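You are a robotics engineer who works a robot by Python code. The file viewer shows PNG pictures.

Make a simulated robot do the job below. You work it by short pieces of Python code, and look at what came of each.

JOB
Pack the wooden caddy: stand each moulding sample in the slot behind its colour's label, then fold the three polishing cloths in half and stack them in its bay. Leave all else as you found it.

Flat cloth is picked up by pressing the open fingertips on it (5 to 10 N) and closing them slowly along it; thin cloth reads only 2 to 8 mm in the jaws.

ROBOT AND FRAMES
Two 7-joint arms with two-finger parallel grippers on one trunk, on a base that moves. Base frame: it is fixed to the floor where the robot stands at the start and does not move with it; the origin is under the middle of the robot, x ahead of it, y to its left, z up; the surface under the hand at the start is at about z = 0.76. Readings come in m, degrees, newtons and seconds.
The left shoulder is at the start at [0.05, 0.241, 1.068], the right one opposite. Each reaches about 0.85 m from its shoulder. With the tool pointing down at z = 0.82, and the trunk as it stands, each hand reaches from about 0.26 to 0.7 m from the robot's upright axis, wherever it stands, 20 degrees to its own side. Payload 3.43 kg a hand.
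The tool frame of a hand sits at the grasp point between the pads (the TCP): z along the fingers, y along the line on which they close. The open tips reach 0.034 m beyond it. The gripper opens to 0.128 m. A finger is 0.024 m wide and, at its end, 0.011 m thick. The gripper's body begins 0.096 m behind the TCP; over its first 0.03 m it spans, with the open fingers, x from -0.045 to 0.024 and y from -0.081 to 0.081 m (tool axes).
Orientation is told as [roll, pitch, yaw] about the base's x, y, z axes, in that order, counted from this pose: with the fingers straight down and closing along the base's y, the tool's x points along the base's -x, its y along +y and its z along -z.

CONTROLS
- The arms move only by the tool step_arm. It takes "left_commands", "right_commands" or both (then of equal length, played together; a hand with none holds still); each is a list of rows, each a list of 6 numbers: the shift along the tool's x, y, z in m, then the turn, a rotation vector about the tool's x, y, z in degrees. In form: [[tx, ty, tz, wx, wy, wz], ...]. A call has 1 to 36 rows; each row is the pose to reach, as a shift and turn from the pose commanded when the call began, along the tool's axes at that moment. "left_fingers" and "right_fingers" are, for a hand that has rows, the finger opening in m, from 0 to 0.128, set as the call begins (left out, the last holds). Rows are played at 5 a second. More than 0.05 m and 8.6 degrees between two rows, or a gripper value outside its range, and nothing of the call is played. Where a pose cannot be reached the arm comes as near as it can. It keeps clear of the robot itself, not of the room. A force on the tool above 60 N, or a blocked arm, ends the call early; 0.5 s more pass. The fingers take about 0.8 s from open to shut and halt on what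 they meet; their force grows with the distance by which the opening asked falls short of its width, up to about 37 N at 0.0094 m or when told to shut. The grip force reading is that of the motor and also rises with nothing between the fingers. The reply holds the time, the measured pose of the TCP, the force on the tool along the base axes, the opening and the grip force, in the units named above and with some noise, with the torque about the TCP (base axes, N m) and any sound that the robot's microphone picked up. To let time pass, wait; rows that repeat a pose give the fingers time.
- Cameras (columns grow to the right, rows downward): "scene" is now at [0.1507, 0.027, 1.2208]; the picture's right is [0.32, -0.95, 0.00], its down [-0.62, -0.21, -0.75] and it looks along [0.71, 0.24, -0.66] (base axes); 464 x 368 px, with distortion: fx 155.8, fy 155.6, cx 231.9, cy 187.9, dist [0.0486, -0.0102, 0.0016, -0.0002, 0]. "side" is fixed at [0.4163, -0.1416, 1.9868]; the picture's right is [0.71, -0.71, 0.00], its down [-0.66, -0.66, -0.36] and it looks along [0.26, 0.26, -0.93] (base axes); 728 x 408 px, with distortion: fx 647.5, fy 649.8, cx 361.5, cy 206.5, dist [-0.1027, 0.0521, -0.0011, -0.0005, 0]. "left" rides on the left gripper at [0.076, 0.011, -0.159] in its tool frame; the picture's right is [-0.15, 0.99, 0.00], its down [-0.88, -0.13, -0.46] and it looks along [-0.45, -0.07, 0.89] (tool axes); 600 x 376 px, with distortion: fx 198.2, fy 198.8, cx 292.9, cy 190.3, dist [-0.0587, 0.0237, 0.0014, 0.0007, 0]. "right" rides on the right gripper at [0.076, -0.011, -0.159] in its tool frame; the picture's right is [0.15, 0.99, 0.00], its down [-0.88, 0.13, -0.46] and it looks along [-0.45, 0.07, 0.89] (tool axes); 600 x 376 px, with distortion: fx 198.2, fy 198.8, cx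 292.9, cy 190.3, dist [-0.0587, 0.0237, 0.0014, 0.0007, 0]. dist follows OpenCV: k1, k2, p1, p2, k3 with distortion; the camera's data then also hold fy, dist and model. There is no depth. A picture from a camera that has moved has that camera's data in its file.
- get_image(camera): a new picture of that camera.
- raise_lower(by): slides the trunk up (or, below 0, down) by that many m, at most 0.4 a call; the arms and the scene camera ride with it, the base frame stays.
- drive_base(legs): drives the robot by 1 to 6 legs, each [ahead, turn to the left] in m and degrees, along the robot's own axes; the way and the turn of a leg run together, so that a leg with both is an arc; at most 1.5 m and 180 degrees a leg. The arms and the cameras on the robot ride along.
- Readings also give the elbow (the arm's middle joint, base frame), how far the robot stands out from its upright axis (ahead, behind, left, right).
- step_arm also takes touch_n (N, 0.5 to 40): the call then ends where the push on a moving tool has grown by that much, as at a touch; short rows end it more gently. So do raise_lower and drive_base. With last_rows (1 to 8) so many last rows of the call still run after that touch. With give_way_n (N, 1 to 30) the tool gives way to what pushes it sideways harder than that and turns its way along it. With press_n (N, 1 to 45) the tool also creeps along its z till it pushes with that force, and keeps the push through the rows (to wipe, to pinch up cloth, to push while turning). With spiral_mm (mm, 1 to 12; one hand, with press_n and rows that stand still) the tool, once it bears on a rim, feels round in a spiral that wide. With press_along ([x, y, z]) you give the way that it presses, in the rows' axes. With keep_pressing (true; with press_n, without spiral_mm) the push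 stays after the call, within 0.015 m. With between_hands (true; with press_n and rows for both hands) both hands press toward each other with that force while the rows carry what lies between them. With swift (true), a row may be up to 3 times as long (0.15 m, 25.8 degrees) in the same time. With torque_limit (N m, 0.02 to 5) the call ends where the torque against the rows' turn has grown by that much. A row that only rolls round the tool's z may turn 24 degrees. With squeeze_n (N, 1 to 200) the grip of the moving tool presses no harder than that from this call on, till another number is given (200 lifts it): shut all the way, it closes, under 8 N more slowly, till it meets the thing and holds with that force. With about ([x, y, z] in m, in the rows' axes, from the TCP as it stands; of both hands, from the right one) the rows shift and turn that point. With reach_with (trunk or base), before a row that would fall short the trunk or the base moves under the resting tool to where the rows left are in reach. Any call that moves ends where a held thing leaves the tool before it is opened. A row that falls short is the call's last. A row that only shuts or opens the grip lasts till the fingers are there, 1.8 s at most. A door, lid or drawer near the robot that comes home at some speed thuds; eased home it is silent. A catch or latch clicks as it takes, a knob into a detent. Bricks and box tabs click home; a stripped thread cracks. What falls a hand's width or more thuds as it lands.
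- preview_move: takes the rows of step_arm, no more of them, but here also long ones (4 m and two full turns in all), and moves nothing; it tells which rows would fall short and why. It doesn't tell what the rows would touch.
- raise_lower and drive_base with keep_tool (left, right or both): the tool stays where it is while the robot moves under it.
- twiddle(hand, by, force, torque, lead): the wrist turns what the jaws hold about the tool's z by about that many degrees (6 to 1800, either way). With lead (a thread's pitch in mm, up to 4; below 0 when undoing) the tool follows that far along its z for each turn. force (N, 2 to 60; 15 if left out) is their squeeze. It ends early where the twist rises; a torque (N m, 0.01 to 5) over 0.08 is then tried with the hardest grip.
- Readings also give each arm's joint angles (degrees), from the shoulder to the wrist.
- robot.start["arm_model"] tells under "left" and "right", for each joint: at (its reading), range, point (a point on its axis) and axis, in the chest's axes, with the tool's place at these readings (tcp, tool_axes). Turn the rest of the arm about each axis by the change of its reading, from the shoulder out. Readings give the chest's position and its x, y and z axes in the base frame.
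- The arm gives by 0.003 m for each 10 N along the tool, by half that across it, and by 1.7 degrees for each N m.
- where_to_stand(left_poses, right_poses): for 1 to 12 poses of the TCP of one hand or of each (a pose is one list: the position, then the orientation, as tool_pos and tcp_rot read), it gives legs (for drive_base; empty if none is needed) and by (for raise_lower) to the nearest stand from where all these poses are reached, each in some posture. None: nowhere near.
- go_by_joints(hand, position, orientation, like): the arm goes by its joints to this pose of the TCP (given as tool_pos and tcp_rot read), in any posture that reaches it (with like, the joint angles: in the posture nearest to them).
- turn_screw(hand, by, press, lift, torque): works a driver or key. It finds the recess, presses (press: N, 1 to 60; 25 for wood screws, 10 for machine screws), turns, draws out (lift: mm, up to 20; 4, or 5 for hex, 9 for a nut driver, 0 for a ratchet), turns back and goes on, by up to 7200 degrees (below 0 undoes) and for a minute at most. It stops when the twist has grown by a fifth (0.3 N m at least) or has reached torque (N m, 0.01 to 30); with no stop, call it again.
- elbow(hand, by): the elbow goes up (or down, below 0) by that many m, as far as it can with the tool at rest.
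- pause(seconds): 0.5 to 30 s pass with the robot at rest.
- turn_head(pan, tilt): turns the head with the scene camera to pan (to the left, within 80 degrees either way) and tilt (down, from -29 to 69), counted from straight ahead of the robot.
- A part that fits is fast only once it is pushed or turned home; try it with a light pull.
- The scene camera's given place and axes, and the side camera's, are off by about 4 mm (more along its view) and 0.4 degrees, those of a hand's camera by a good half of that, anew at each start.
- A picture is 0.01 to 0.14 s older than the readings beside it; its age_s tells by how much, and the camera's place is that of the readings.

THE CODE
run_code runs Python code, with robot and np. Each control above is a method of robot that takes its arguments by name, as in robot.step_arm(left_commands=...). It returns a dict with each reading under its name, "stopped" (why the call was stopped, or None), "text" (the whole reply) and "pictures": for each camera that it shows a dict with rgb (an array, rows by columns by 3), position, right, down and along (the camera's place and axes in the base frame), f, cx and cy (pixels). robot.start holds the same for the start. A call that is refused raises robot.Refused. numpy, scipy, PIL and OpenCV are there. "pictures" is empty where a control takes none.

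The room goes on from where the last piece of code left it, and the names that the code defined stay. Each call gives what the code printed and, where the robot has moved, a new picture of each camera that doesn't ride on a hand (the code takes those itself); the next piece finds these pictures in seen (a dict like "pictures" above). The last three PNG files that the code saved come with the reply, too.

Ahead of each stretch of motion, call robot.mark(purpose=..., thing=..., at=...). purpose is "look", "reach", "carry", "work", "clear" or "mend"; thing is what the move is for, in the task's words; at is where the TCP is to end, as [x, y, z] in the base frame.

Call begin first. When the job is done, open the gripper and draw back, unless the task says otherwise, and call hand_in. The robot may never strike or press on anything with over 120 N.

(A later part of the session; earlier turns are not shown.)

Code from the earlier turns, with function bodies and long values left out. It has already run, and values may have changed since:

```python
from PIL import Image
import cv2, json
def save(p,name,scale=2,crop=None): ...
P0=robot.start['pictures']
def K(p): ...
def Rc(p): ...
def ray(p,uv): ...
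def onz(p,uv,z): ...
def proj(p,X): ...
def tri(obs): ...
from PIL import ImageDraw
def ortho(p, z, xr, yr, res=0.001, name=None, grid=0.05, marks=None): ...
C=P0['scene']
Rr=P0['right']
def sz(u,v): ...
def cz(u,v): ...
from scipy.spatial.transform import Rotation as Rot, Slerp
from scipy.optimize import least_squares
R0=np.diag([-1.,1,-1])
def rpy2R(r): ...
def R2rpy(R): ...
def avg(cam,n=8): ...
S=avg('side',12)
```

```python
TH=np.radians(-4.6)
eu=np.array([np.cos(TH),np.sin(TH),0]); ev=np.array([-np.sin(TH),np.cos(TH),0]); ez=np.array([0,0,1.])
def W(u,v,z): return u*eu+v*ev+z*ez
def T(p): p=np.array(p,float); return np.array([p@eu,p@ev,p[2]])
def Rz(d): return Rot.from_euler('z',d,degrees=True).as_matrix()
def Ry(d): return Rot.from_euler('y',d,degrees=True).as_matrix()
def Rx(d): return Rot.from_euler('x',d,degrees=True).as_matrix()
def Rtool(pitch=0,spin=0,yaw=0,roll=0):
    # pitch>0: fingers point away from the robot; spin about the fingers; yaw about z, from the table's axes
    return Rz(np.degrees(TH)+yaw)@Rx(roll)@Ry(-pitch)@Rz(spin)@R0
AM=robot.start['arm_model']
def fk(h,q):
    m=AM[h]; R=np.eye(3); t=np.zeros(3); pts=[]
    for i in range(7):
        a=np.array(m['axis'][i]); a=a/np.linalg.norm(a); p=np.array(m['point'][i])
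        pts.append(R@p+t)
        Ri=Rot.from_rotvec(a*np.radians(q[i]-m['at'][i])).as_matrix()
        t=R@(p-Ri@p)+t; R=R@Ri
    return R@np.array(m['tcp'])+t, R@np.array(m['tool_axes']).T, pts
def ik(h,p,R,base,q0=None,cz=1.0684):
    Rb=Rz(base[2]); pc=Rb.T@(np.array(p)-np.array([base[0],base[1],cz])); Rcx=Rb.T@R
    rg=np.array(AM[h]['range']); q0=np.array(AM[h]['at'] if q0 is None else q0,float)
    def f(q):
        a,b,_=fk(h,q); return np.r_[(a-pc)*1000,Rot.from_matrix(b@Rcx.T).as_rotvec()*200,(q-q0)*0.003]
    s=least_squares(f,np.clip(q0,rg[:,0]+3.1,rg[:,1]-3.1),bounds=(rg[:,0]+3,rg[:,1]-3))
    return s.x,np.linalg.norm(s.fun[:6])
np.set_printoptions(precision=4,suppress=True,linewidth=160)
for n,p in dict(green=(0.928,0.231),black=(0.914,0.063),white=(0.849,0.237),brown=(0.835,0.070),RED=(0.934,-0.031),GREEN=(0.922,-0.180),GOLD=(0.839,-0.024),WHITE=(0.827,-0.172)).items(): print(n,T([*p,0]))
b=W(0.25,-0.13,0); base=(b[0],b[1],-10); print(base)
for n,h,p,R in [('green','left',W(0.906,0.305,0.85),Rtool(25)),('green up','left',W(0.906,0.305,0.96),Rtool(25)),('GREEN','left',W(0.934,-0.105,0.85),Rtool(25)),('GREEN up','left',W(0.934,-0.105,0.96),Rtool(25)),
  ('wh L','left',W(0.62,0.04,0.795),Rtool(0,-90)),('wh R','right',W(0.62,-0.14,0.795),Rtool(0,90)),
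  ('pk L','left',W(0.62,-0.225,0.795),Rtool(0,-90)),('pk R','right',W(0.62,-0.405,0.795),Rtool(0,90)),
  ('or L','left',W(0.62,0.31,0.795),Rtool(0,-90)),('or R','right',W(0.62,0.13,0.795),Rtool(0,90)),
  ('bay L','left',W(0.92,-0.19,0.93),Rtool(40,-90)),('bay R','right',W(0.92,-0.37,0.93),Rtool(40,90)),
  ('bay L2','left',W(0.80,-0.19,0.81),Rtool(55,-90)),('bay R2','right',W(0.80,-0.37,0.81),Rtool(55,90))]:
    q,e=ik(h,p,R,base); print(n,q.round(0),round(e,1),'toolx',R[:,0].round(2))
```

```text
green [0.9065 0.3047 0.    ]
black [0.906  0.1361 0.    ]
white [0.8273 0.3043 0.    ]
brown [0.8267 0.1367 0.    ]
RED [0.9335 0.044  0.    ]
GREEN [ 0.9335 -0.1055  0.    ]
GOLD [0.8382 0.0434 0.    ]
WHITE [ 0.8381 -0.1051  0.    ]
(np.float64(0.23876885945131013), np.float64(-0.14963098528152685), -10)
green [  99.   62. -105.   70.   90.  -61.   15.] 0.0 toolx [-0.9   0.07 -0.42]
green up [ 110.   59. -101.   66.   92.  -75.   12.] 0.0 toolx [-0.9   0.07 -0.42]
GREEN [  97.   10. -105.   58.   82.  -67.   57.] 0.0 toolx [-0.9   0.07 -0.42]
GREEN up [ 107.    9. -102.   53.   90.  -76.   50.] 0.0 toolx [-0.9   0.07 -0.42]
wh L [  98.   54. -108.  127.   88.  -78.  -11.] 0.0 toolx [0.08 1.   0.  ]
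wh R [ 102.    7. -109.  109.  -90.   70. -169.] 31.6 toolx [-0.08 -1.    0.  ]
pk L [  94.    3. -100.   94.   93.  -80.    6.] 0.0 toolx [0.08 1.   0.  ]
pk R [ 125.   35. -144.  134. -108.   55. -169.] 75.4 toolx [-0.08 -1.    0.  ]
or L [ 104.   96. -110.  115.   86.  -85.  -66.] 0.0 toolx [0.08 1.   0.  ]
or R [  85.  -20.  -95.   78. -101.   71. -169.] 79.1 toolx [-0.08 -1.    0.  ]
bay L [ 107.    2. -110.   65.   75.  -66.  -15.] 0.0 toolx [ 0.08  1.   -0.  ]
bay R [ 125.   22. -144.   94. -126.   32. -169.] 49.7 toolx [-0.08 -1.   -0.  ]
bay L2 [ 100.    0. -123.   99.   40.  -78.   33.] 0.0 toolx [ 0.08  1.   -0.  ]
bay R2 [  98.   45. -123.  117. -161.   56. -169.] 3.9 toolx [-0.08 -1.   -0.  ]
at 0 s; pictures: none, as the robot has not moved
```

```python
def simlegs(legs,s=(0,0,0)):
    x,y,h=s
    for d,a in legs:
        for i in range(200):
            h+=a/400; x+=d/200*np.cos(np.radians(h)); y+=d/200*np.sin(np.radians(h)); h+=a/400
    return np.array([x,y,h])
f=lambda z:[[0.06,z[0]],[z[1],0],[0.06,-10-z[0]]]
z=least_squares(lambda z:(simlegs(f(z))[:2]-np.array(base[:2]))*100,[-38,0.18]).x
legs=[[float(a),float(b)] for a,b in f(z)]; print(legs)
robot.mark(purpose='reach',thing='moulding samples',at=[0.71,0.08,0.948])
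last=robot.drive_base(legs=legs); print(last['text'])
```

```text
[[0.06, -39.13496399392349], [0.16675346723959208, 0.0], [0.06, 29.134963993923492]]
clock: 4.9
left_tool_pos: [0.7148, 0.0773, 0.9479]
left_tcp_rot: [0.0, 0.3, -10.0]
left_contact_force: [-1.6, 0.3, -2.6]
left_torque: [-0.14, -0.28, 0.06]
left_gripper_width: 0.1279
left_gripper_force: 0.0
left_joint angles: [114.7, 60.8, -99.6, 105.9, 105.0, -98.5, 45.2]
left_elbow: [0.531, 0.309, 1.136]
right_tool_pos: [0.6625, -0.2791, 1.0277]
right_tcp_rot: [0.0, 0.0, -10.1]
right_contact_force: [0.8, -1.1, -0.3]
right_torque: [-0.02, -0.13, -0.09]
right_gripper_width: 0.1279
right_gripper_force: 0.0
right_joint angles: [118.9, 18.9, -92.9, 86.4, -63.0, 98.1, -111.3]
right_elbow: [0.493, -0.522, 1.212]
trunk travel left (down, up): [-0.24, 0.161]
robot x, y, heading: [0.2424, -0.1494, -10.1]
stands out: [0.48, 0.28, 0.57, 0.38]
chest position: [0.2418, -0.1495, 1.0684]
chest axes: [[0.9846, -0.175, -0.0001], [0.175, 0.9846, -0.0002], [0.0001, 0.0002, 1.0]]
head pan, tilt: [18.5, 41.2]
at 5 s; pictures: scene, side
```

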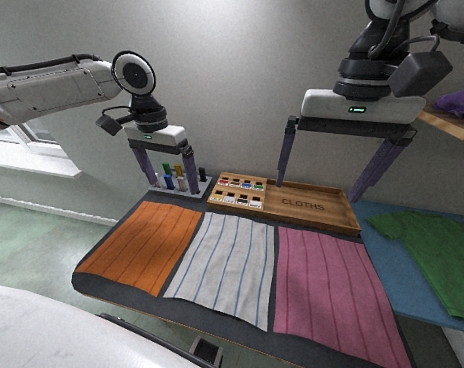

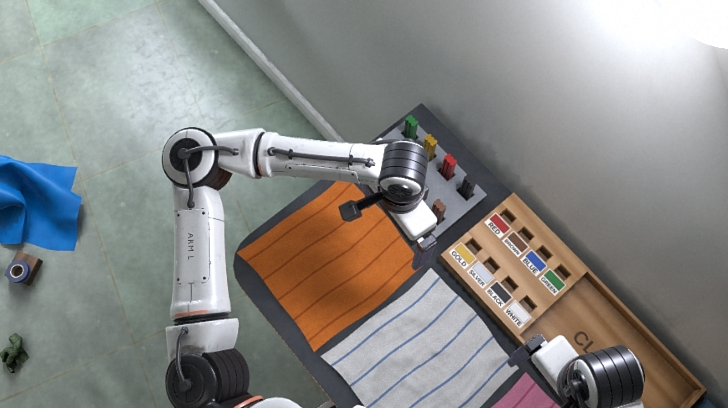

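```python
L1=avg('left',8); C1=avg('scene',12); R1=avg('right',8)
save(L1,'l.png',2); save(C1,'c.png',4,(120,130,464,300)); save(R1,'r.png',2)
```

```text
at 5 s; pictures: l.png, c.png, r.png
```

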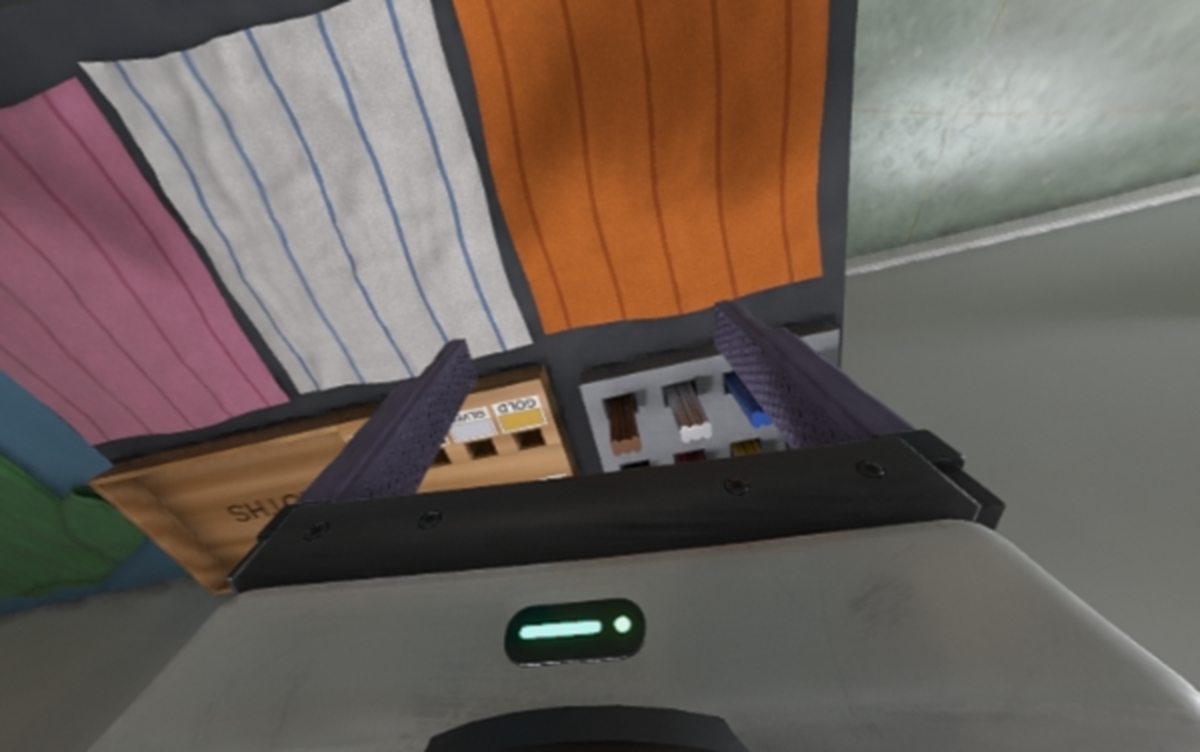

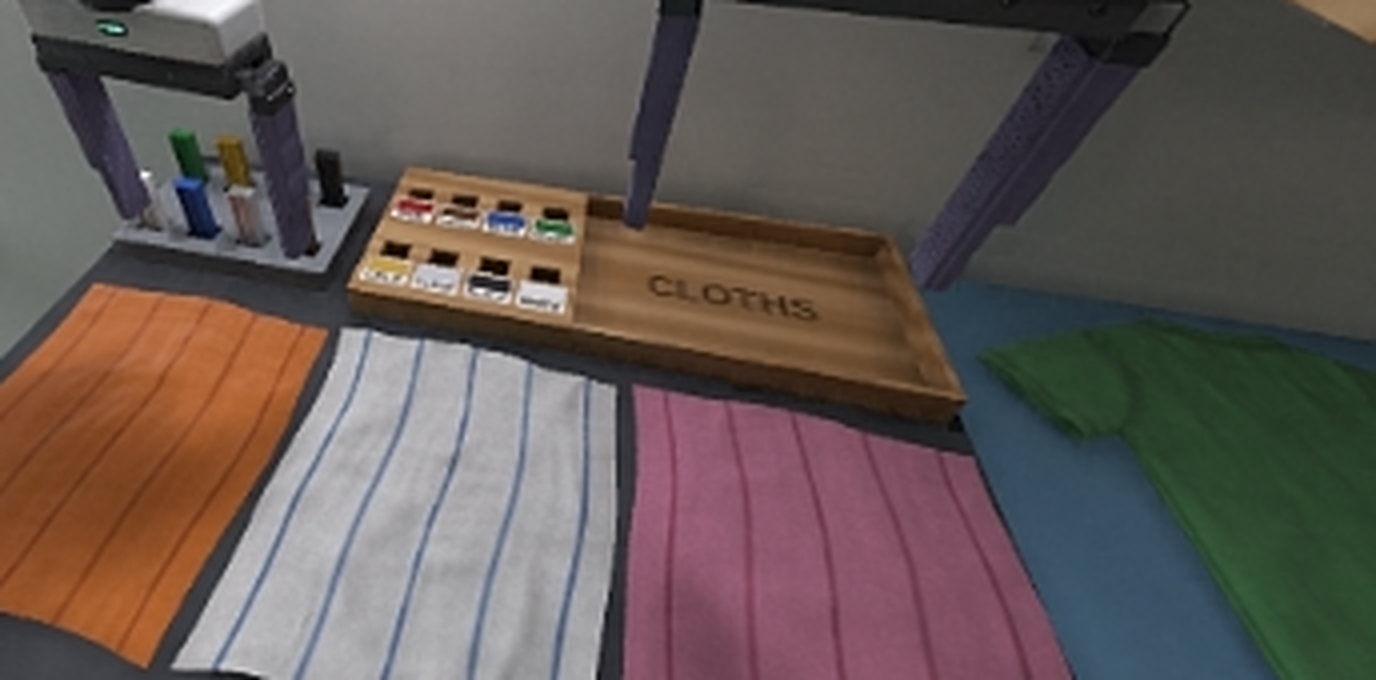

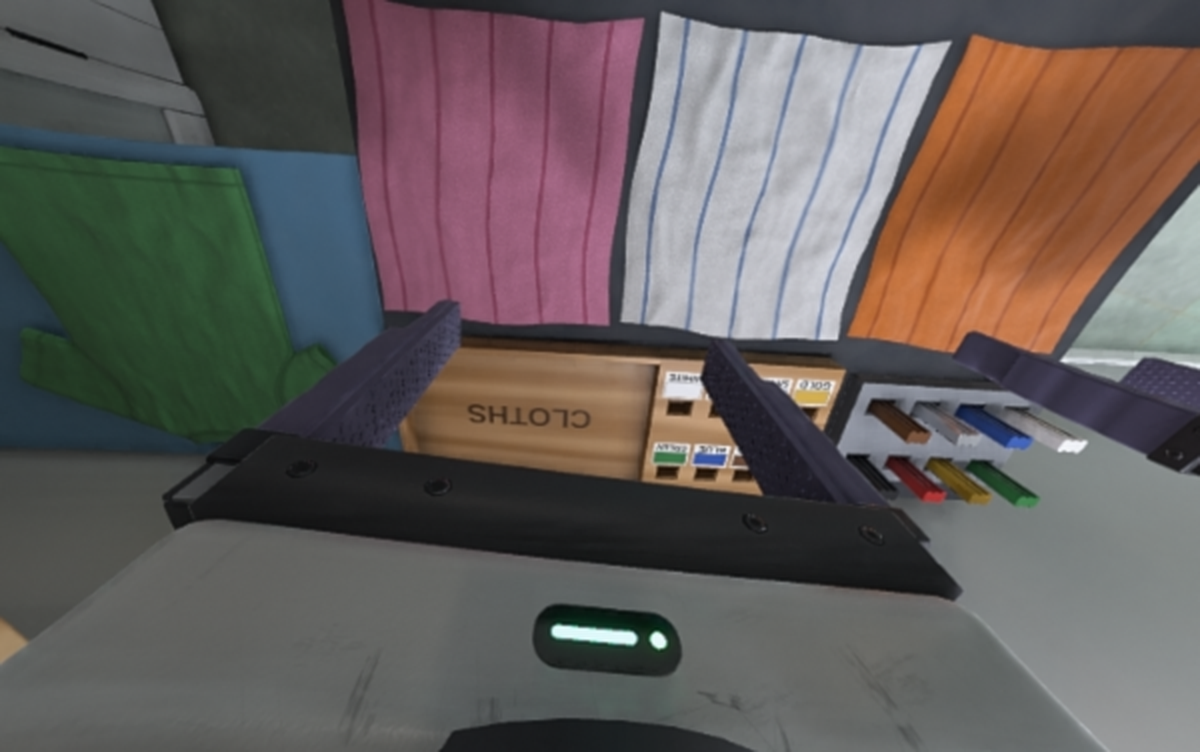

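```python
def pose(h,r=None):
    r=r or last; return np.array(r[h+'_tool_pos'],float), rpy2R(r[h+'_tcp_rot'])
def dense(way,blend=0.03):
    # way: list of (p,R); polyline with rounded corners; returns dense positions and rotations
    P=[np.array(w[0],float) for w in way]; n=len(P)
    seg=[max(np.linalg.norm(P[i+1]-P[i]),1e-6) for i in range(n-1)]
    pts=[P[0]]; par=[0.]
    for i in range(1,n-1):
        bl=way[i][2] if len(way[i])>2 else blend
        a=min(bl/seg[i-1],0.5 if i>1 else 0.95); b=min(bl/seg[i],0.5 if i<n-2 else 0.95)
        A=P[i]+(P[i-1]-P[i])*a; B=P[i]+(P[i+1]-P[i])*b
        for t in np.linspace(0,1,40)[1:]: pts.append(pts[-1]) if False else None
        s0,p0=par[-1],pts[-1]
        for t in np.linspace(0,1,40)[1:]: pts.append(p0+(A-p0)*t); par.append(s0+(i-a-s0)*t)
        for t in np.linspace(0,1,40)[1:]:
            pts.append((1-t)**2*A+2*t*(1-t)*P[i]+t*t*B); par.append((1-t)**2*(i-a)+2*t*(1-t)*i+t*t*(i+b))
    s0,p0=par[-1],pts[-1]
    for t in np.linspace(0,1,60)[1:]: pts.append(p0+(P[-1]-p0)*t); par.append(s0+(n-1-s0)*t)
    sl=Slerp(np.arange(n),Rot.from_matrix([w[1] for w in way]))
    return np.array(pts),sl(np.clip(par,0,n-1))
def plan(way,step=0.04,rstep=7.,blend=0.03,n=None,ease=True):
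    pts,rs=dense(way,blend)
    d=np.maximum(np.linalg.norm(np.diff(pts,axis=0),axis=1)/step,np.degrees((rs[:-1].inv()*rs[1:]).magnitude())/rstep)+1e-9
    s=np.r_[0,np.cumsum(d)]
    if n is None: n=int(np.ceil(s[-1]+(1.4 if ease else 0)))
    w=np.ones(n)
    if ease and n>=3:
        w[0]=0.5; w[-1]=0.35
        if n>=5: w[-2]=0.8
    t=np.cumsum(w)/w.sum()*s[-1]; t=np.minimum(t,s[-1])
    sl=Slerp(s,rs)
    return [(np.array([np.interp(x,s,pts[:,k]) for k in range(3)]),sl(x).as_matrix()) for x in t]
def rows(p0,Rr0,poses):
    return [[float(x) for x in np.r_[Rr0.T@(p-p0),np.degrees(Rot.from_matrix(Rr0.T@R).as_rotvec())]] for p,R in poses]
def build(left=None,right=None,hold=0,start=None,**pk):
    ways={h:[(start or {}).get(h) or pose(h)]+list(w) for h,w in (('left',left),('right',right)) if w is not None}
    n=pk.pop('n',None) or max(len(plan(w,**pk)) for w in ways.values())
    out={}
    for h,w in ways.items():
        ps=plan(w,n=n,**pk); ps+= [ps[-1]]*hold
        out[h+'_commands']=rows(w[0][0],w[0][1],ps)
    return out
def show(r=None):
    r=r or last
    print('t',r['clock'],'stopped',r['stopped'])
    for h in ('left','right'):
        p,R=pose(h,r); print(' ',h,'uvz',T(p),'rot',r[h+'_tcp_rot'],'F',r[h+'_contact_force'],'w',r[h+'_gripper_width'],'gf',r[h+'_gripper_force'])
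    for ln in r['text'].split('\n'):
        if not any(ln.startswith(k) for k in ('left_','right_','clock','trunk','robot x','stands','chest','head')): print('  |',ln)
def go(cmds,**kw):
    global last
    last=robot.step_arm(**cmds,**kw); show(); return last
PIT=25; RS=Rtool(PIT); zt=RS[:,2]
def tcp_for(u,v,zc): return W(u,v,zc)-0.015*zt
pre=tcp_for(0.827,0.137,0.842+0.075)
c=build(left=[(pre,RS)],right=[(W(0.60,-0.405,0.97),Rtool(0,-90))])
print(len(c['left_commands'])); print(robot.preview_move(**c)['text'])
```

```text
14
every row is in reach
at 5 s; pictures: scene, side
```

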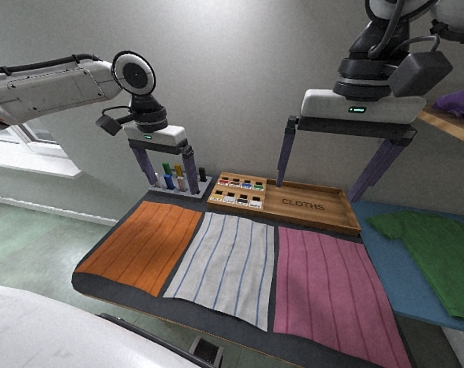

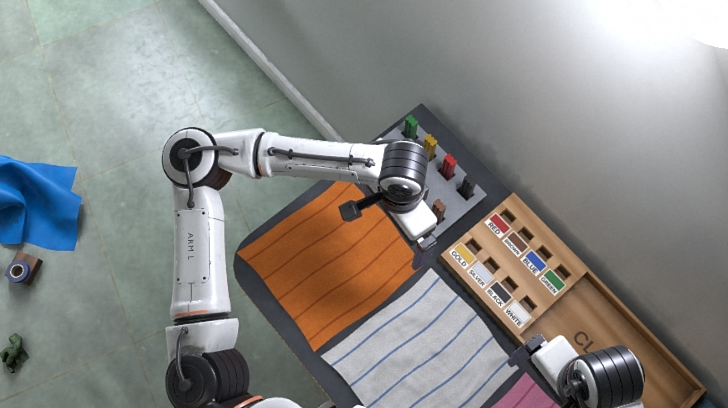

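```python
d=ray(C1,(435,126)); o=np.array(C1['position'])
best=min(((np.linalg.norm(proj(R1,o+d*t)[0]-np.array([8,322])),t) for t in np.arange(0.2,2,0.01)))
print(best,T(o+d*best[1]))
if T(o+d*best[1])[1]<-0.7:
    robot.mark(purpose='reach',thing='brown moulding sample',at=[float(x) for x in tcp_for(0.827,0.137,0.842)])
    go(c,left_fingers=0.042,right_fingers=0.05)
    L2=avg('left',8); save(L2,'l.png',2.5)
```

```text
(np.float64(15.367613792984269), np.float64(0.3900000000000002)) [ 0.7049 -0.3509  1.1324]
at 5 s; pictures: none, as the robot has not moved
```

```python
save(C1,'c.png',7,(364,60,464,200)); save(R1,'r.png',7,(0,270,110,376))
save(P0['scene'],'c0.png',7,(364,0,464,140))
for uv in [(412,112),(464,140),(464,122),(420,108)]:
    d=ray(C1,uv); o=np.array(C1['position']); print(uv,[T(o+d*(u-o@eu)/(d@eu)) for u in (0.7,0.8,1.01)])
for uv in [(0,310),(15,322),(0,332)]:
    d=ray(R1,uv); o=np.array(R1['position']); print(uv,[T(o+d*(u-o@eu)/(d@eu)) for u in (0.7,0.8,1.01)])
```

```text
(412, 112) [array([ 0.7   , -0.3091,  1.1506]), array([ 0.8   , -0.3744,  1.1268]), array([ 1.01  , -0.5114,  1.0768])]
(464, 140) [array([ 0.7   , -0.3928,  1.1173]), array([ 0.8   , -0.4864,  1.0822]), array([ 1.01  , -0.6831,  1.0084])]
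(464, 122) [array([ 0.7   , -0.3743,  1.1414]), array([ 0.8   , -0.4617,  1.1145]), array([ 1.01  , -0.6452,  1.0578])]
(420, 108) [array([ 0.7   , -0.3148,  1.156 ]), array([ 0.8  , -0.382,  1.134]), array([ 1.01  , -0.523 ,  1.0878])]
(0, 310) [array([ 0.7   , -0.3555,  1.1328]), array([ 0.8   , -0.4895,  1.0747]), array([ 1.01  , -0.771 ,  0.9526])]
(15, 322) [array([ 0.7   , -0.3435,  1.1379]), array([ 0.8   , -0.4648,  1.0852]), array([ 1.01  , -0.7196,  0.9746])]
(0, 332) [array([ 0.7   , -0.3441,  1.1411]), array([ 0.8   , -0.466 ,  1.0918]), array([ 1.01  , -0.7221,  0.9883])]
at 5 s; pictures: c.png, r.png, c0.png
```

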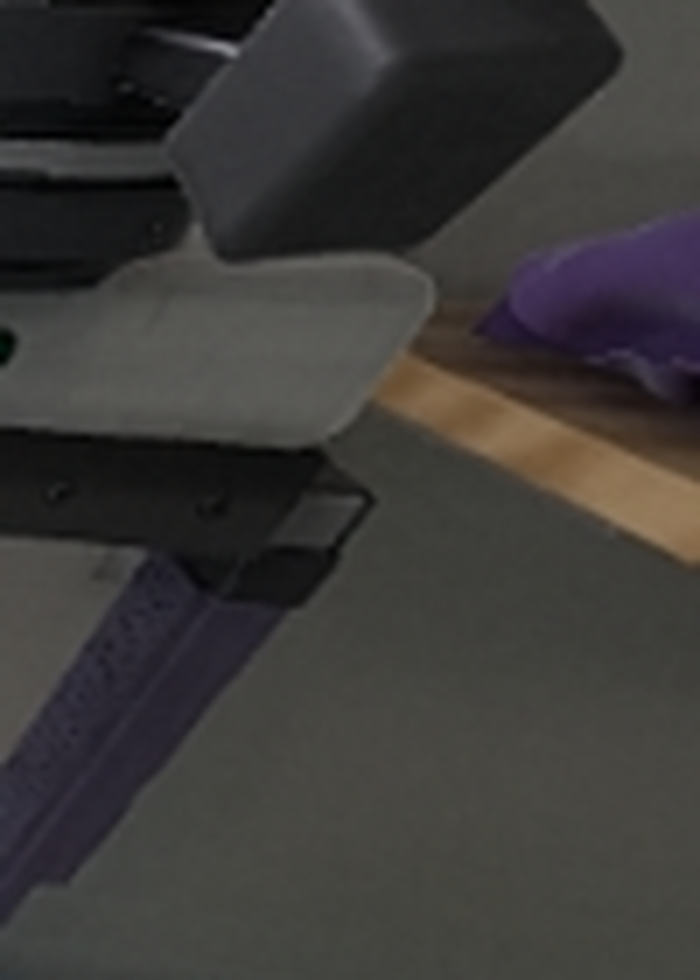

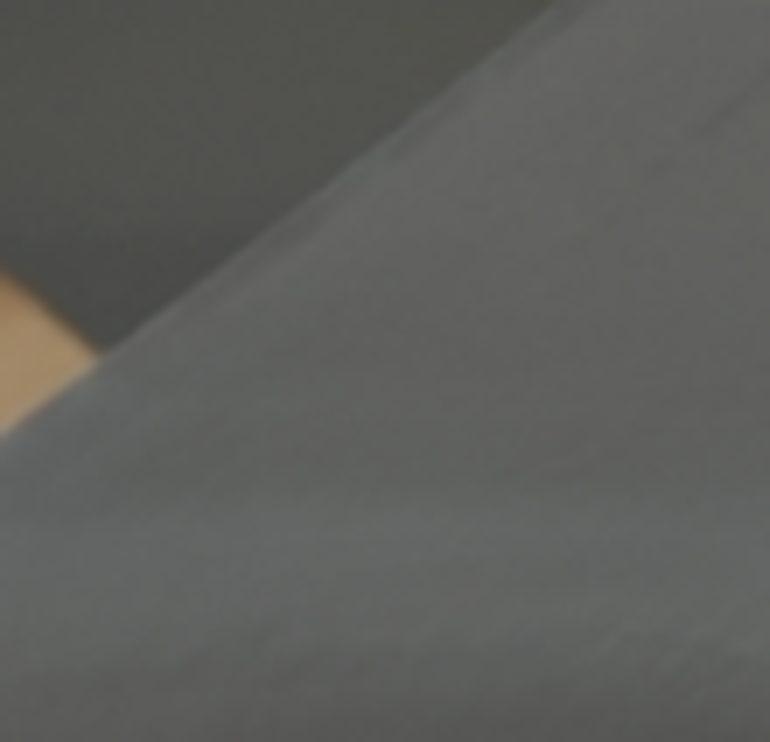

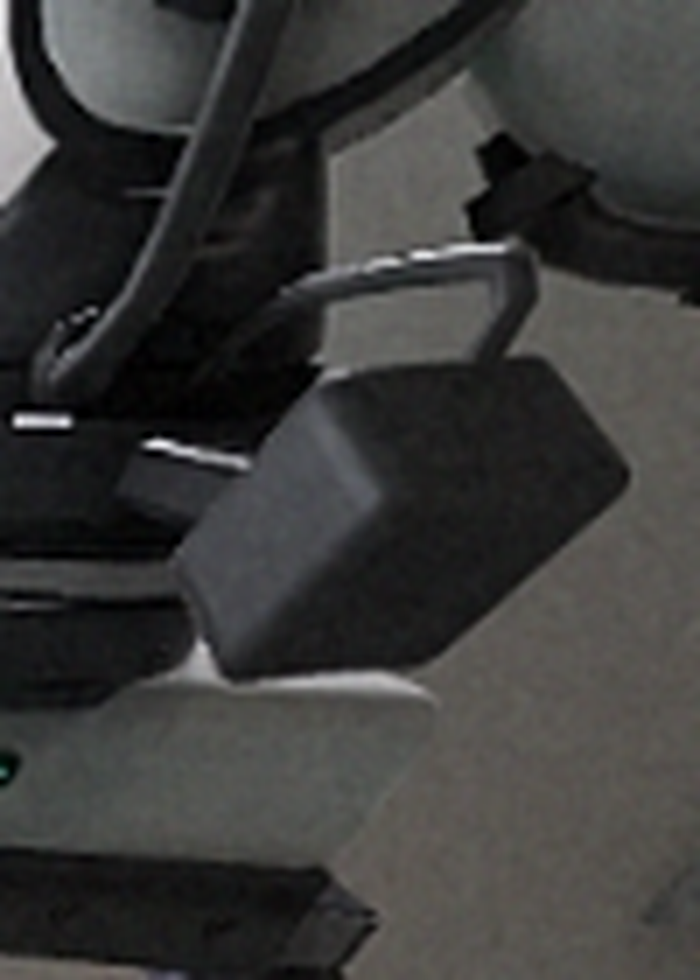

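```python
robot.mark(purpose='look',thing='shelf beside the caddy',at=[float(x) for x in pose('right')[0]])
last=robot.turn_head(pan=-10,tilt=41); show()
C2=avg('scene',10); save(C2,'c.png',3)
```

```text
t 6.3 stopped None
  left uvz [0.7064 0.1346 0.9481] rot [0.0, 0.2, -10.0] F [-1.6, 0.3, -2.6] w 0.1279 gf 0.1
  right uvz [ 0.6828 -0.2251  1.0276] rot [0.0, 0.0, -10.1] F [0.8, -0.9, -0.2] w 0.1279 gf 0.1
at 6 s; pictures: scene, side, c.png
```

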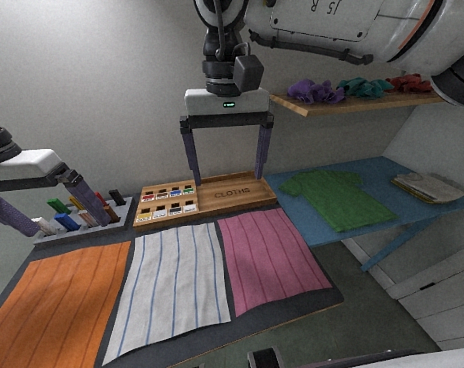

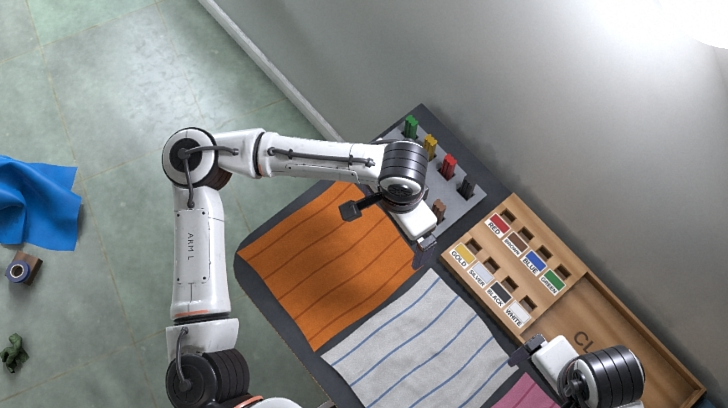

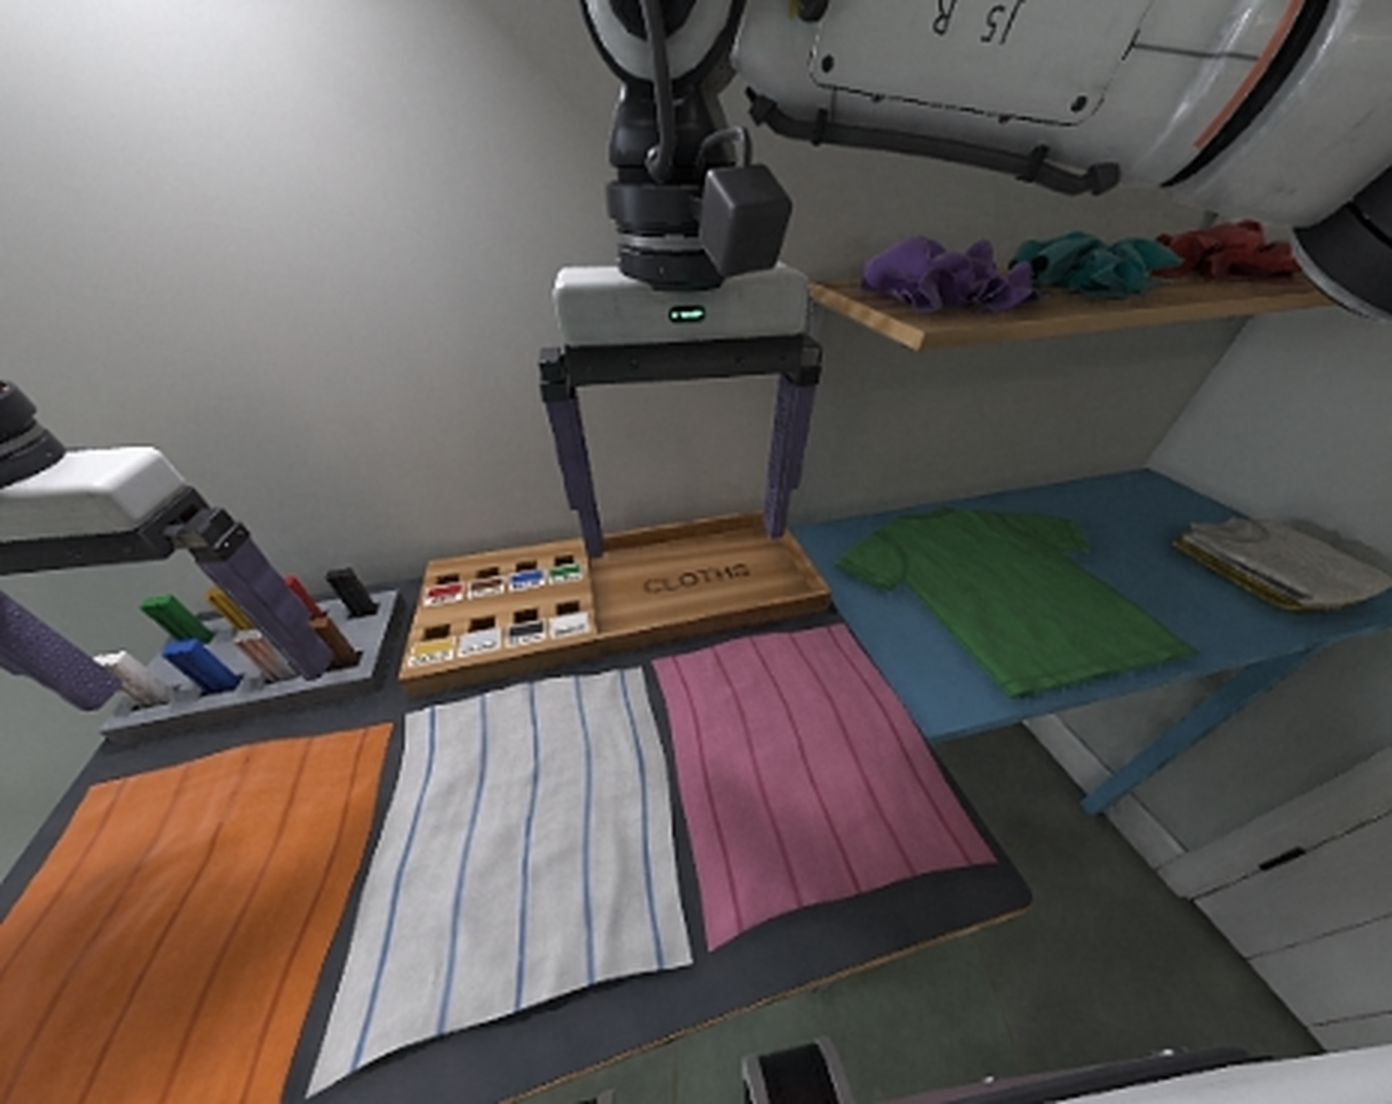

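```python
f3=lambda u,v:((u+.5)/3-.5,(v+.5)/3-.5)
d=ray(C2,f3(808,284)); o=np.array(C2['position']); bl=o+d*(1.01-o@eu)/(d@eu); print('back left',T(bl))
fl=T(onz(C2,f3(920,333),bl[2])); print('front left',fl, T(onz(C2,f3(1290,293),bl[2])))
if fl[0]>0.72:
    robot.mark(purpose='reach',thing='brown moulding sample',at=[float(x) for x in tcp_for(0.827,0.137,0.842)])
    c=build(left=[(pre,RS)],right=[(W(0.60,-0.405,0.97),Rtool(0,-90))])
    go(c,left_fingers=0.042,right_fingers=0.05); print(last['right_elbow'],last['right_joint angles'])
    L2=avg('left',8); save(L2,'l.png',2.5)
```

```text
back left [ 1.01   -0.4666  1.0994]
front left [ 0.7904 -0.4705  1.0994] [ 0.7956 -0.91    1.0994]
t 9.4 stopped None
  left uvz [0.8209 0.1371 0.9298] rot [0.2, -24.9, -4.9] F [-0.7, -0.7, -1.8] w 0.0418 gf 0.1
  right uvz [ 0.5995 -0.4048  0.97  ] rot [0.3, 0.2, -94.5] F [1.5, 0.9, -0.4] w 0.0499 gf 0.1
  | left joints allow a turn about the tool's z of: [220.0, -120.0]
  | right joints allow a turn about the tool's z of: [220.0, -140.0]
[0.354, -0.666, 1.18] [128.3, 56.5, -108.0, 118.1, -65.3, 93.0, -36.5]
at 9 s; pictures: scene, side, l.png
```

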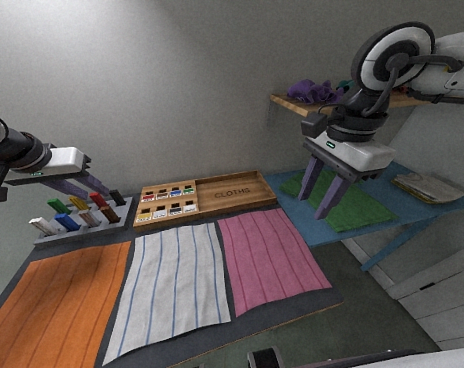

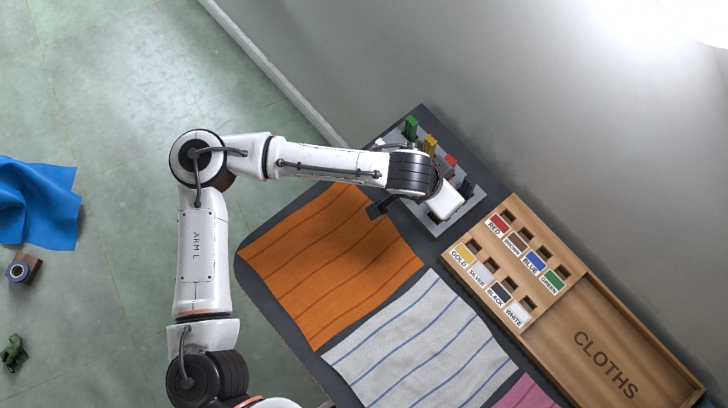

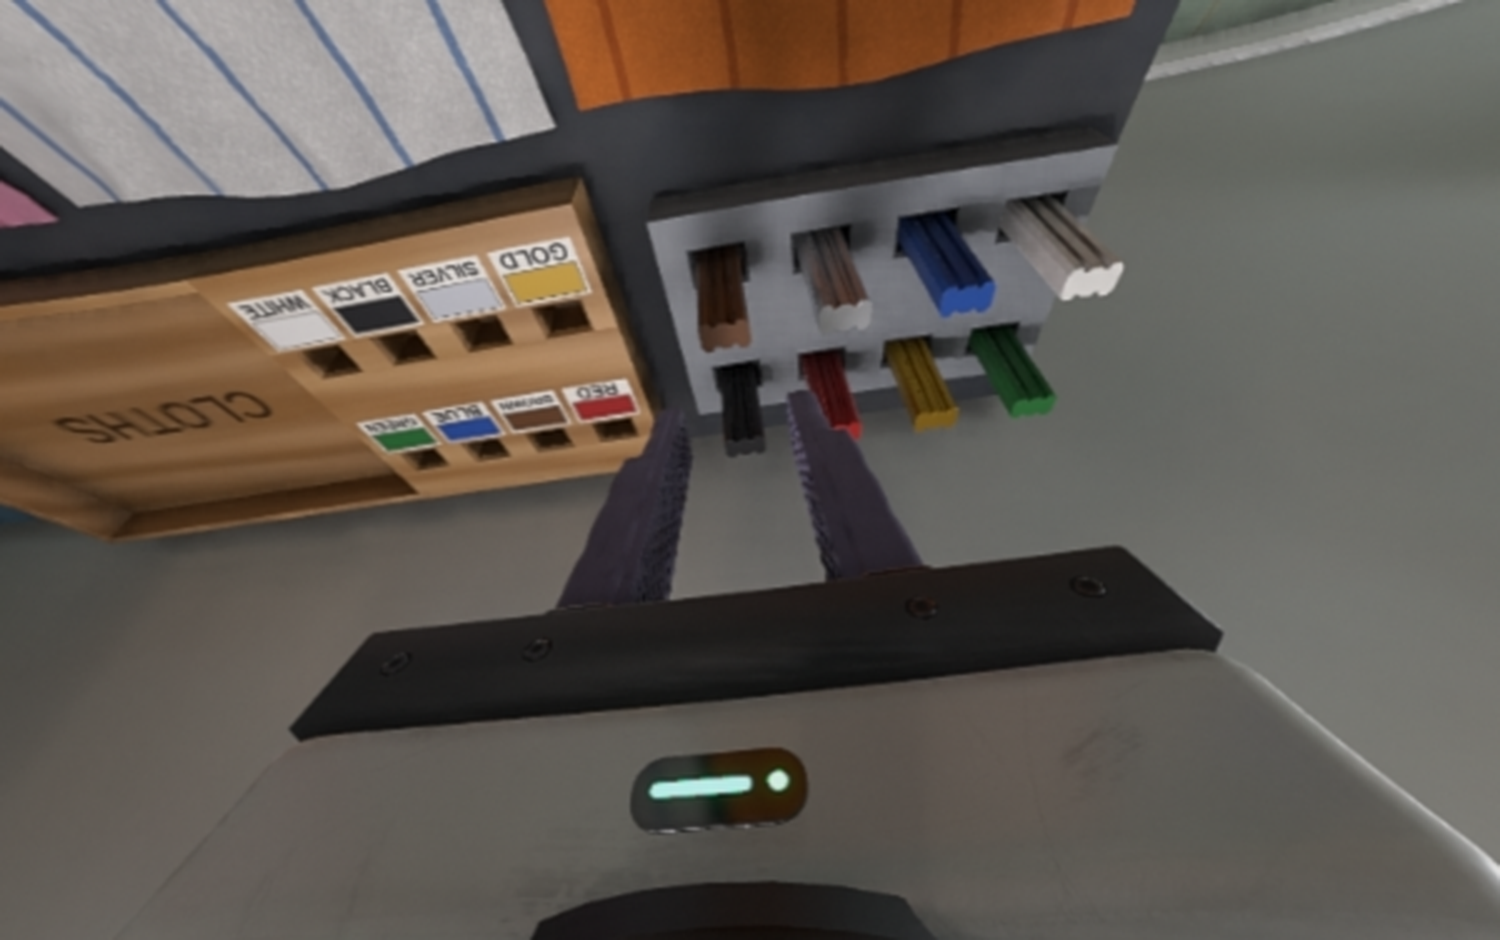

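```python
def orthoT(p,z,ur,vr,res=0.0004,name=None,grid=0.02,rects=None,marks=None,gain=1.0):
    us=np.arange(ur[1],ur[0],-res); vs=np.arange(vr[1],vr[0],-res)
    V,U=np.meshgrid(vs,us); P=U.ravel()[:,None]*eu+V.ravel()[:,None]*ev+z*ez
    uv=proj(p,P).astype(np.float32)
    im=cv2.remap(p['rgb'],uv[:,0].reshape(U.shape),uv[:,1].reshape(U.shape),cv2.INTER_CUBIC)
    if name:
        I=Image.fromarray(np.clip(im*gain,0,255).astype(np.uint8)); D=ImageDraw.Draw(I,'RGBA')
        px=lambda u,v:((vr[1]-v)/res,(ur[1]-u)/res)
        if grid:
            for x in np.arange(np.ceil(ur[0]/grid)*grid,ur[1],grid):
                v=(ur[1]-x)/res; D.line([(0,v),(I.width,v)],fill=(0,255,255,60)); D.text((2,v),f'{x:.2f}',fill=(255,255,0,255))
            for y in np.arange(np.ceil(vr[0]/grid)*grid,vr[1],grid):
                u=(vr[1]-y)/res; D.line([(u,0),(u,I.height)],fill=(0,255,255,60)); D.text((u+2,2),f'{y:.2f}',fill=(255,255,0,255))
        for (u,v,du,dv) in (rects or []):
            D.line([px(u+a*du/2,v+b*dv/2) for a,b in [(-1,-1),(-1,1),(1,1),(1,-1),(-1,-1)]],fill=(255,0,255,255))
        for m in (marks or []):
            a,b=px(m[0],m[1]); D.line([(a-6,b),(a+6,b)],fill=(0,255,0,255)); D.line([(a,b-6),(a,b+6)],fill=(0,255,0,255))
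        I.save(name)
    return im
S2=avg('side',12); C3=avg('scene',12)
slots0=[(u,0.0437-0.0497*i,0.02,0.028) for u in (0.838,0.9335) for i in range(4)]
orthoT(L2,0.80,(0.76,1.0),(-0.17,0.36),0.0004,'a.png',rects=slots0,gain=1.3)
orthoT(S,0.80,(0.76,1.0),(-0.17,0.36),0.0004,'b.png',rects=slots0)
tops0=[(u,0.1365+0.056*i,0.016,0.024) for u in (0.827,0.906) for i in range(4)]
orthoT(L2,0.857,(0.78,0.95),(0.10,0.34),0.00025,'c.png',rects=tops0,gain=1.5)
```

```text
at 9 s; pictures: a.png, b.png, c.png
```

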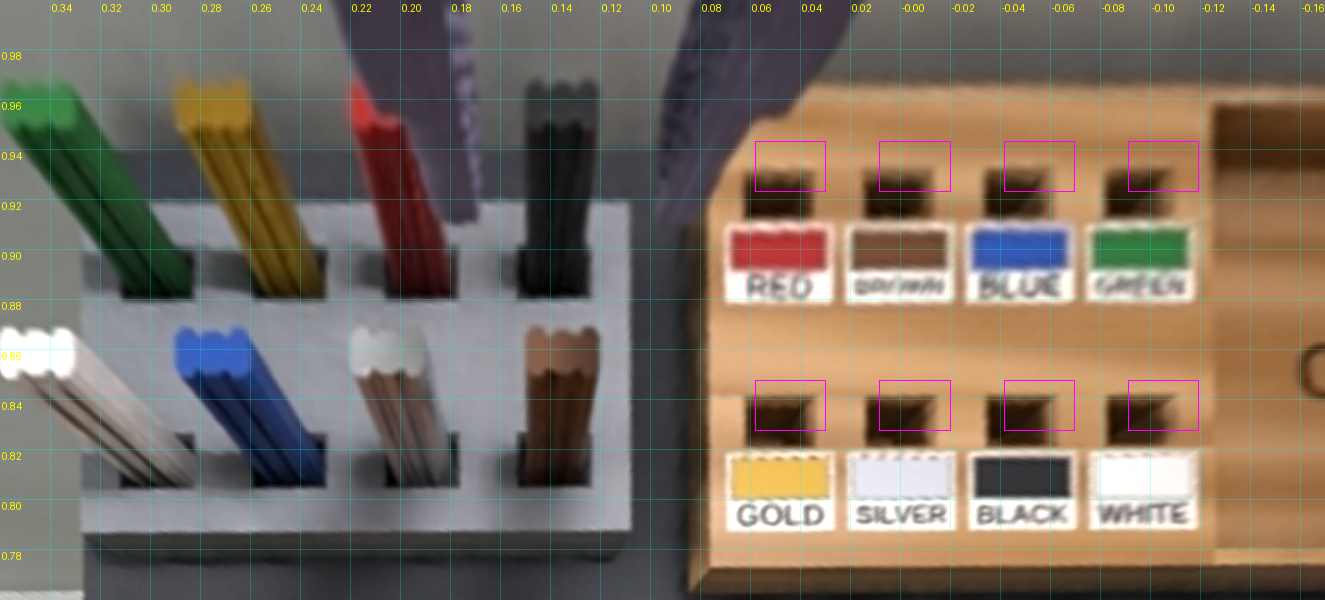

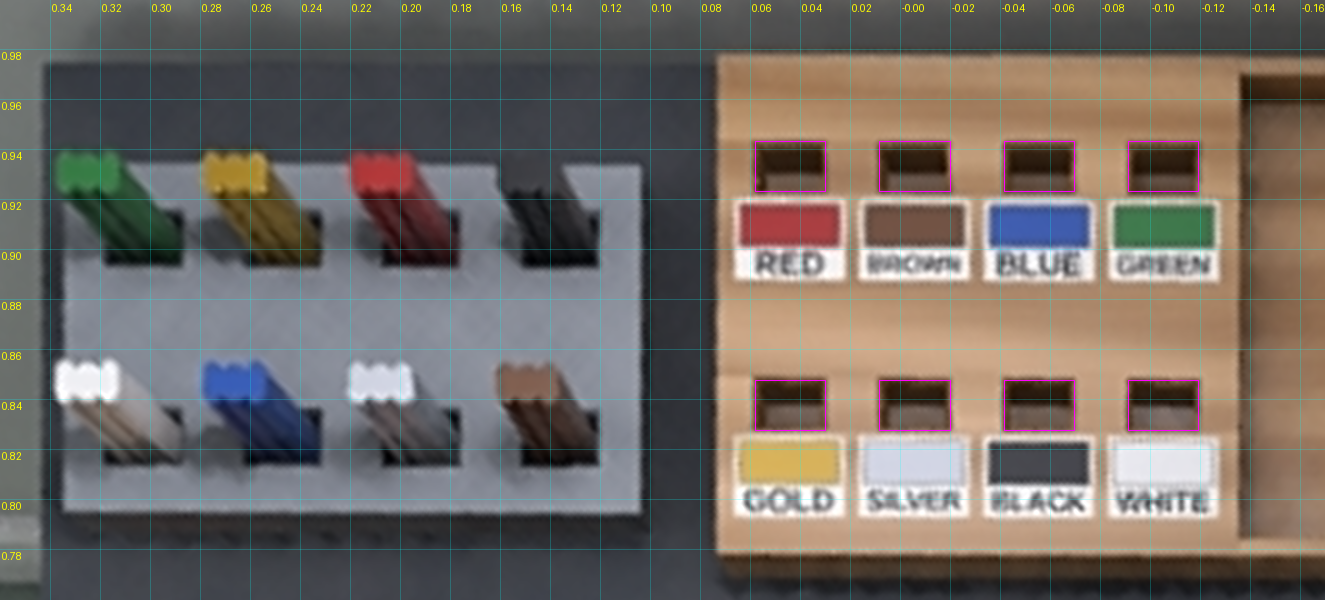

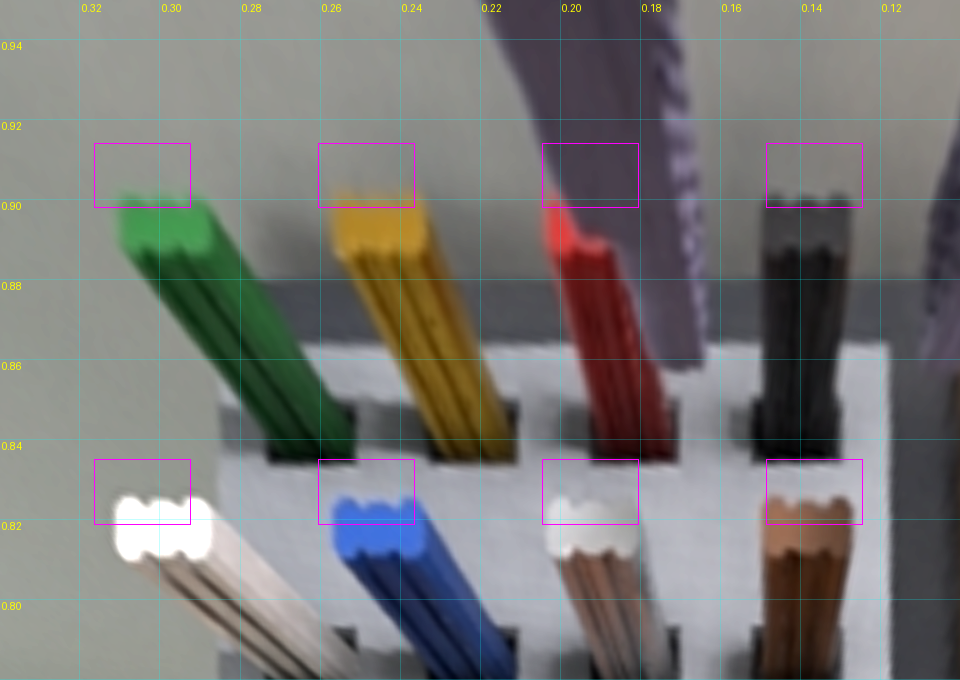

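```python
def gray(im):
    g=im.astype(np.float32); return g
def match(ref,view,c,zr,zv,half=(0.018,0.022),srch=0.016,res=0.0004,cv=None):
    cv=c if cv is None else cv
    a=orthoT(ref,zr,(c[0]-half[0],c[0]+half[0]),(c[1]-half[1],c[1]+half[1]),res).astype(np.float32)
    b=orthoT(view,zv,(cv[0]-half[0]-srch,cv[0]+half[0]+srch),(cv[1]-half[1]-srch,cv[1]+half[1]+srch),res).astype(np.float32)
    m=cv2.matchTemplate(cv2.GaussianBlur(b,(0,0),1.5),cv2.GaussianBlur(a,(0,0),1.5),cv2.TM_CCOEFF_NORMED)
    i,j=np.unravel_index(m.argmax(),m.shape); s=m[i,j]; di=dj=0
    if 0<i<m.shape[0]-1 and 0<j<m.shape[1]-1:
        di=.5*(m[i-1,j]-m[i+1,j])/(m[i-1,j]-2*s+m[i+1,j]); dj=.5*(m[i,j-1]-m[i,j+1])/(m[i,j-1]-2*s+m[i,j+1])
    return np.array([cv[0]+srch-(i+di)*res,cv[1]+srch-(j+dj)*res]),s
labs=[(u,0.0445-0.05*i) for u in (0.811,0.907) for i in range(4)]
OBS=[]  # (point id, camera name, picture, pixel)
for k,c_ in enumerate(labs):
    OBS.append((k,'side',S,proj(S,W(*c_,0.792))[0]))
    for nm,cam,p in [('L2','left',L2),('L1','left',L1),('R1','right',R1),('C1','scene',C1),('C3','scene',C3)]:
        q,s=match(S,p,c_,0.792,0.792)
        print(k,nm,((q-c_)*1000).round(1),round(float(s),2),end=' | ')
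        if s>0.8: OBS.append((k,cam,p,proj(p,W(*q,0.792))[0]))
    print()
orthoT(L2,0.851,(0.78,0.95),(0.10,0.34),0.00025,'a.png',rects=tops0,gain=1.5)
orthoT(S,0.851,(0.78,0.95),(0.10,0.34),0.00025,'b.png',rects=tops0,gain=1.2)
orthoT(R1,0.851,(0.78,0.95),(0.10,0.34),0.00025,'c.png',rects=tops0,gain=1.2)
```

```text
0 L2 [-4.8 -0.9] 0.95 | 0 L1 [-6.4 -0.3] 0.95 | 0 R1 [-3.4 -3.2] 0.74 | 0 C1 [ 4.  -3.8] 0.7 | 0 C3 [ 3.8 -4.9] 0.77 | 
1 L2 [-4.4 -0.6] 0.9 | 1 L1 [-6.3 -0.1] 0.39 | 1 R1 [-16.  16.] 0.24 | 1 C1 [ 4.1 -4.4] 0.59 | 1 C3 [ 3.9 -4.9] 0.7 | 
2 L2 [-4.1 -0.4] 0.98 | 2 L1 [-3.9 -9.1] 0.38 | 2 R1 [-15.2  16. ] 0.33 | 2 C1 [ 3.6 -5.4] 0.88 | 2 C3 [ 3.3 -5.5] 0.89 | 
3 L2 [-3.7 -0.1] 0.93 | 3 L1 [ 3.2 -1.6] 0.34 | 3 R1 [-4.  -9.1] 0.59 | 3 C1 [ 3.8 -5.2] 0.85 | 3 C3 [ 3.5 -5.5] 0.84 | 
4 L2 [-6.2  0. ] 0.96 | 4 L1 [-16.    0.4] 0.44 | 4 R1 [2.8 1.1] 0.4 | 4 C1 [ 5.5 -4.4] 0.84 | 4 C3 [ 4.5 -5.8] 0.88 | 
5 L2 [-5.7  0.5] 0.96 | 5 L1 [-16.  16.] 0.42 | 5 R1 [16.   1.6] 0.24 | 5 C1 [ 4.6 -5.4] 0.73 | 5 C3 [ 4.  -5.9] 0.79 | 
6 L2 [-5.5  0.8] 0.95 | 6 L1 [-16.  16.] 0.33 | 6 R1 [-3.4 -4.7] 0.93 | 6 C1 [ 5.4 -5.7] 0.82 | 6 C3 [ 4.5 -6.1] 0.83 | 
7 L2 [-5.1  1.4] 0.95 | 7 L1 [ 0.3 11.6] 0.41 | 7 R1 [-3.6 -5. ] 0.92 | 7 C1 [ 4.1 -6. ] 0.77 | 7 C3 [ 3.8 -6. ] 0.77 |
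at 9 s; pictures: a.png, b.png, c.png
```

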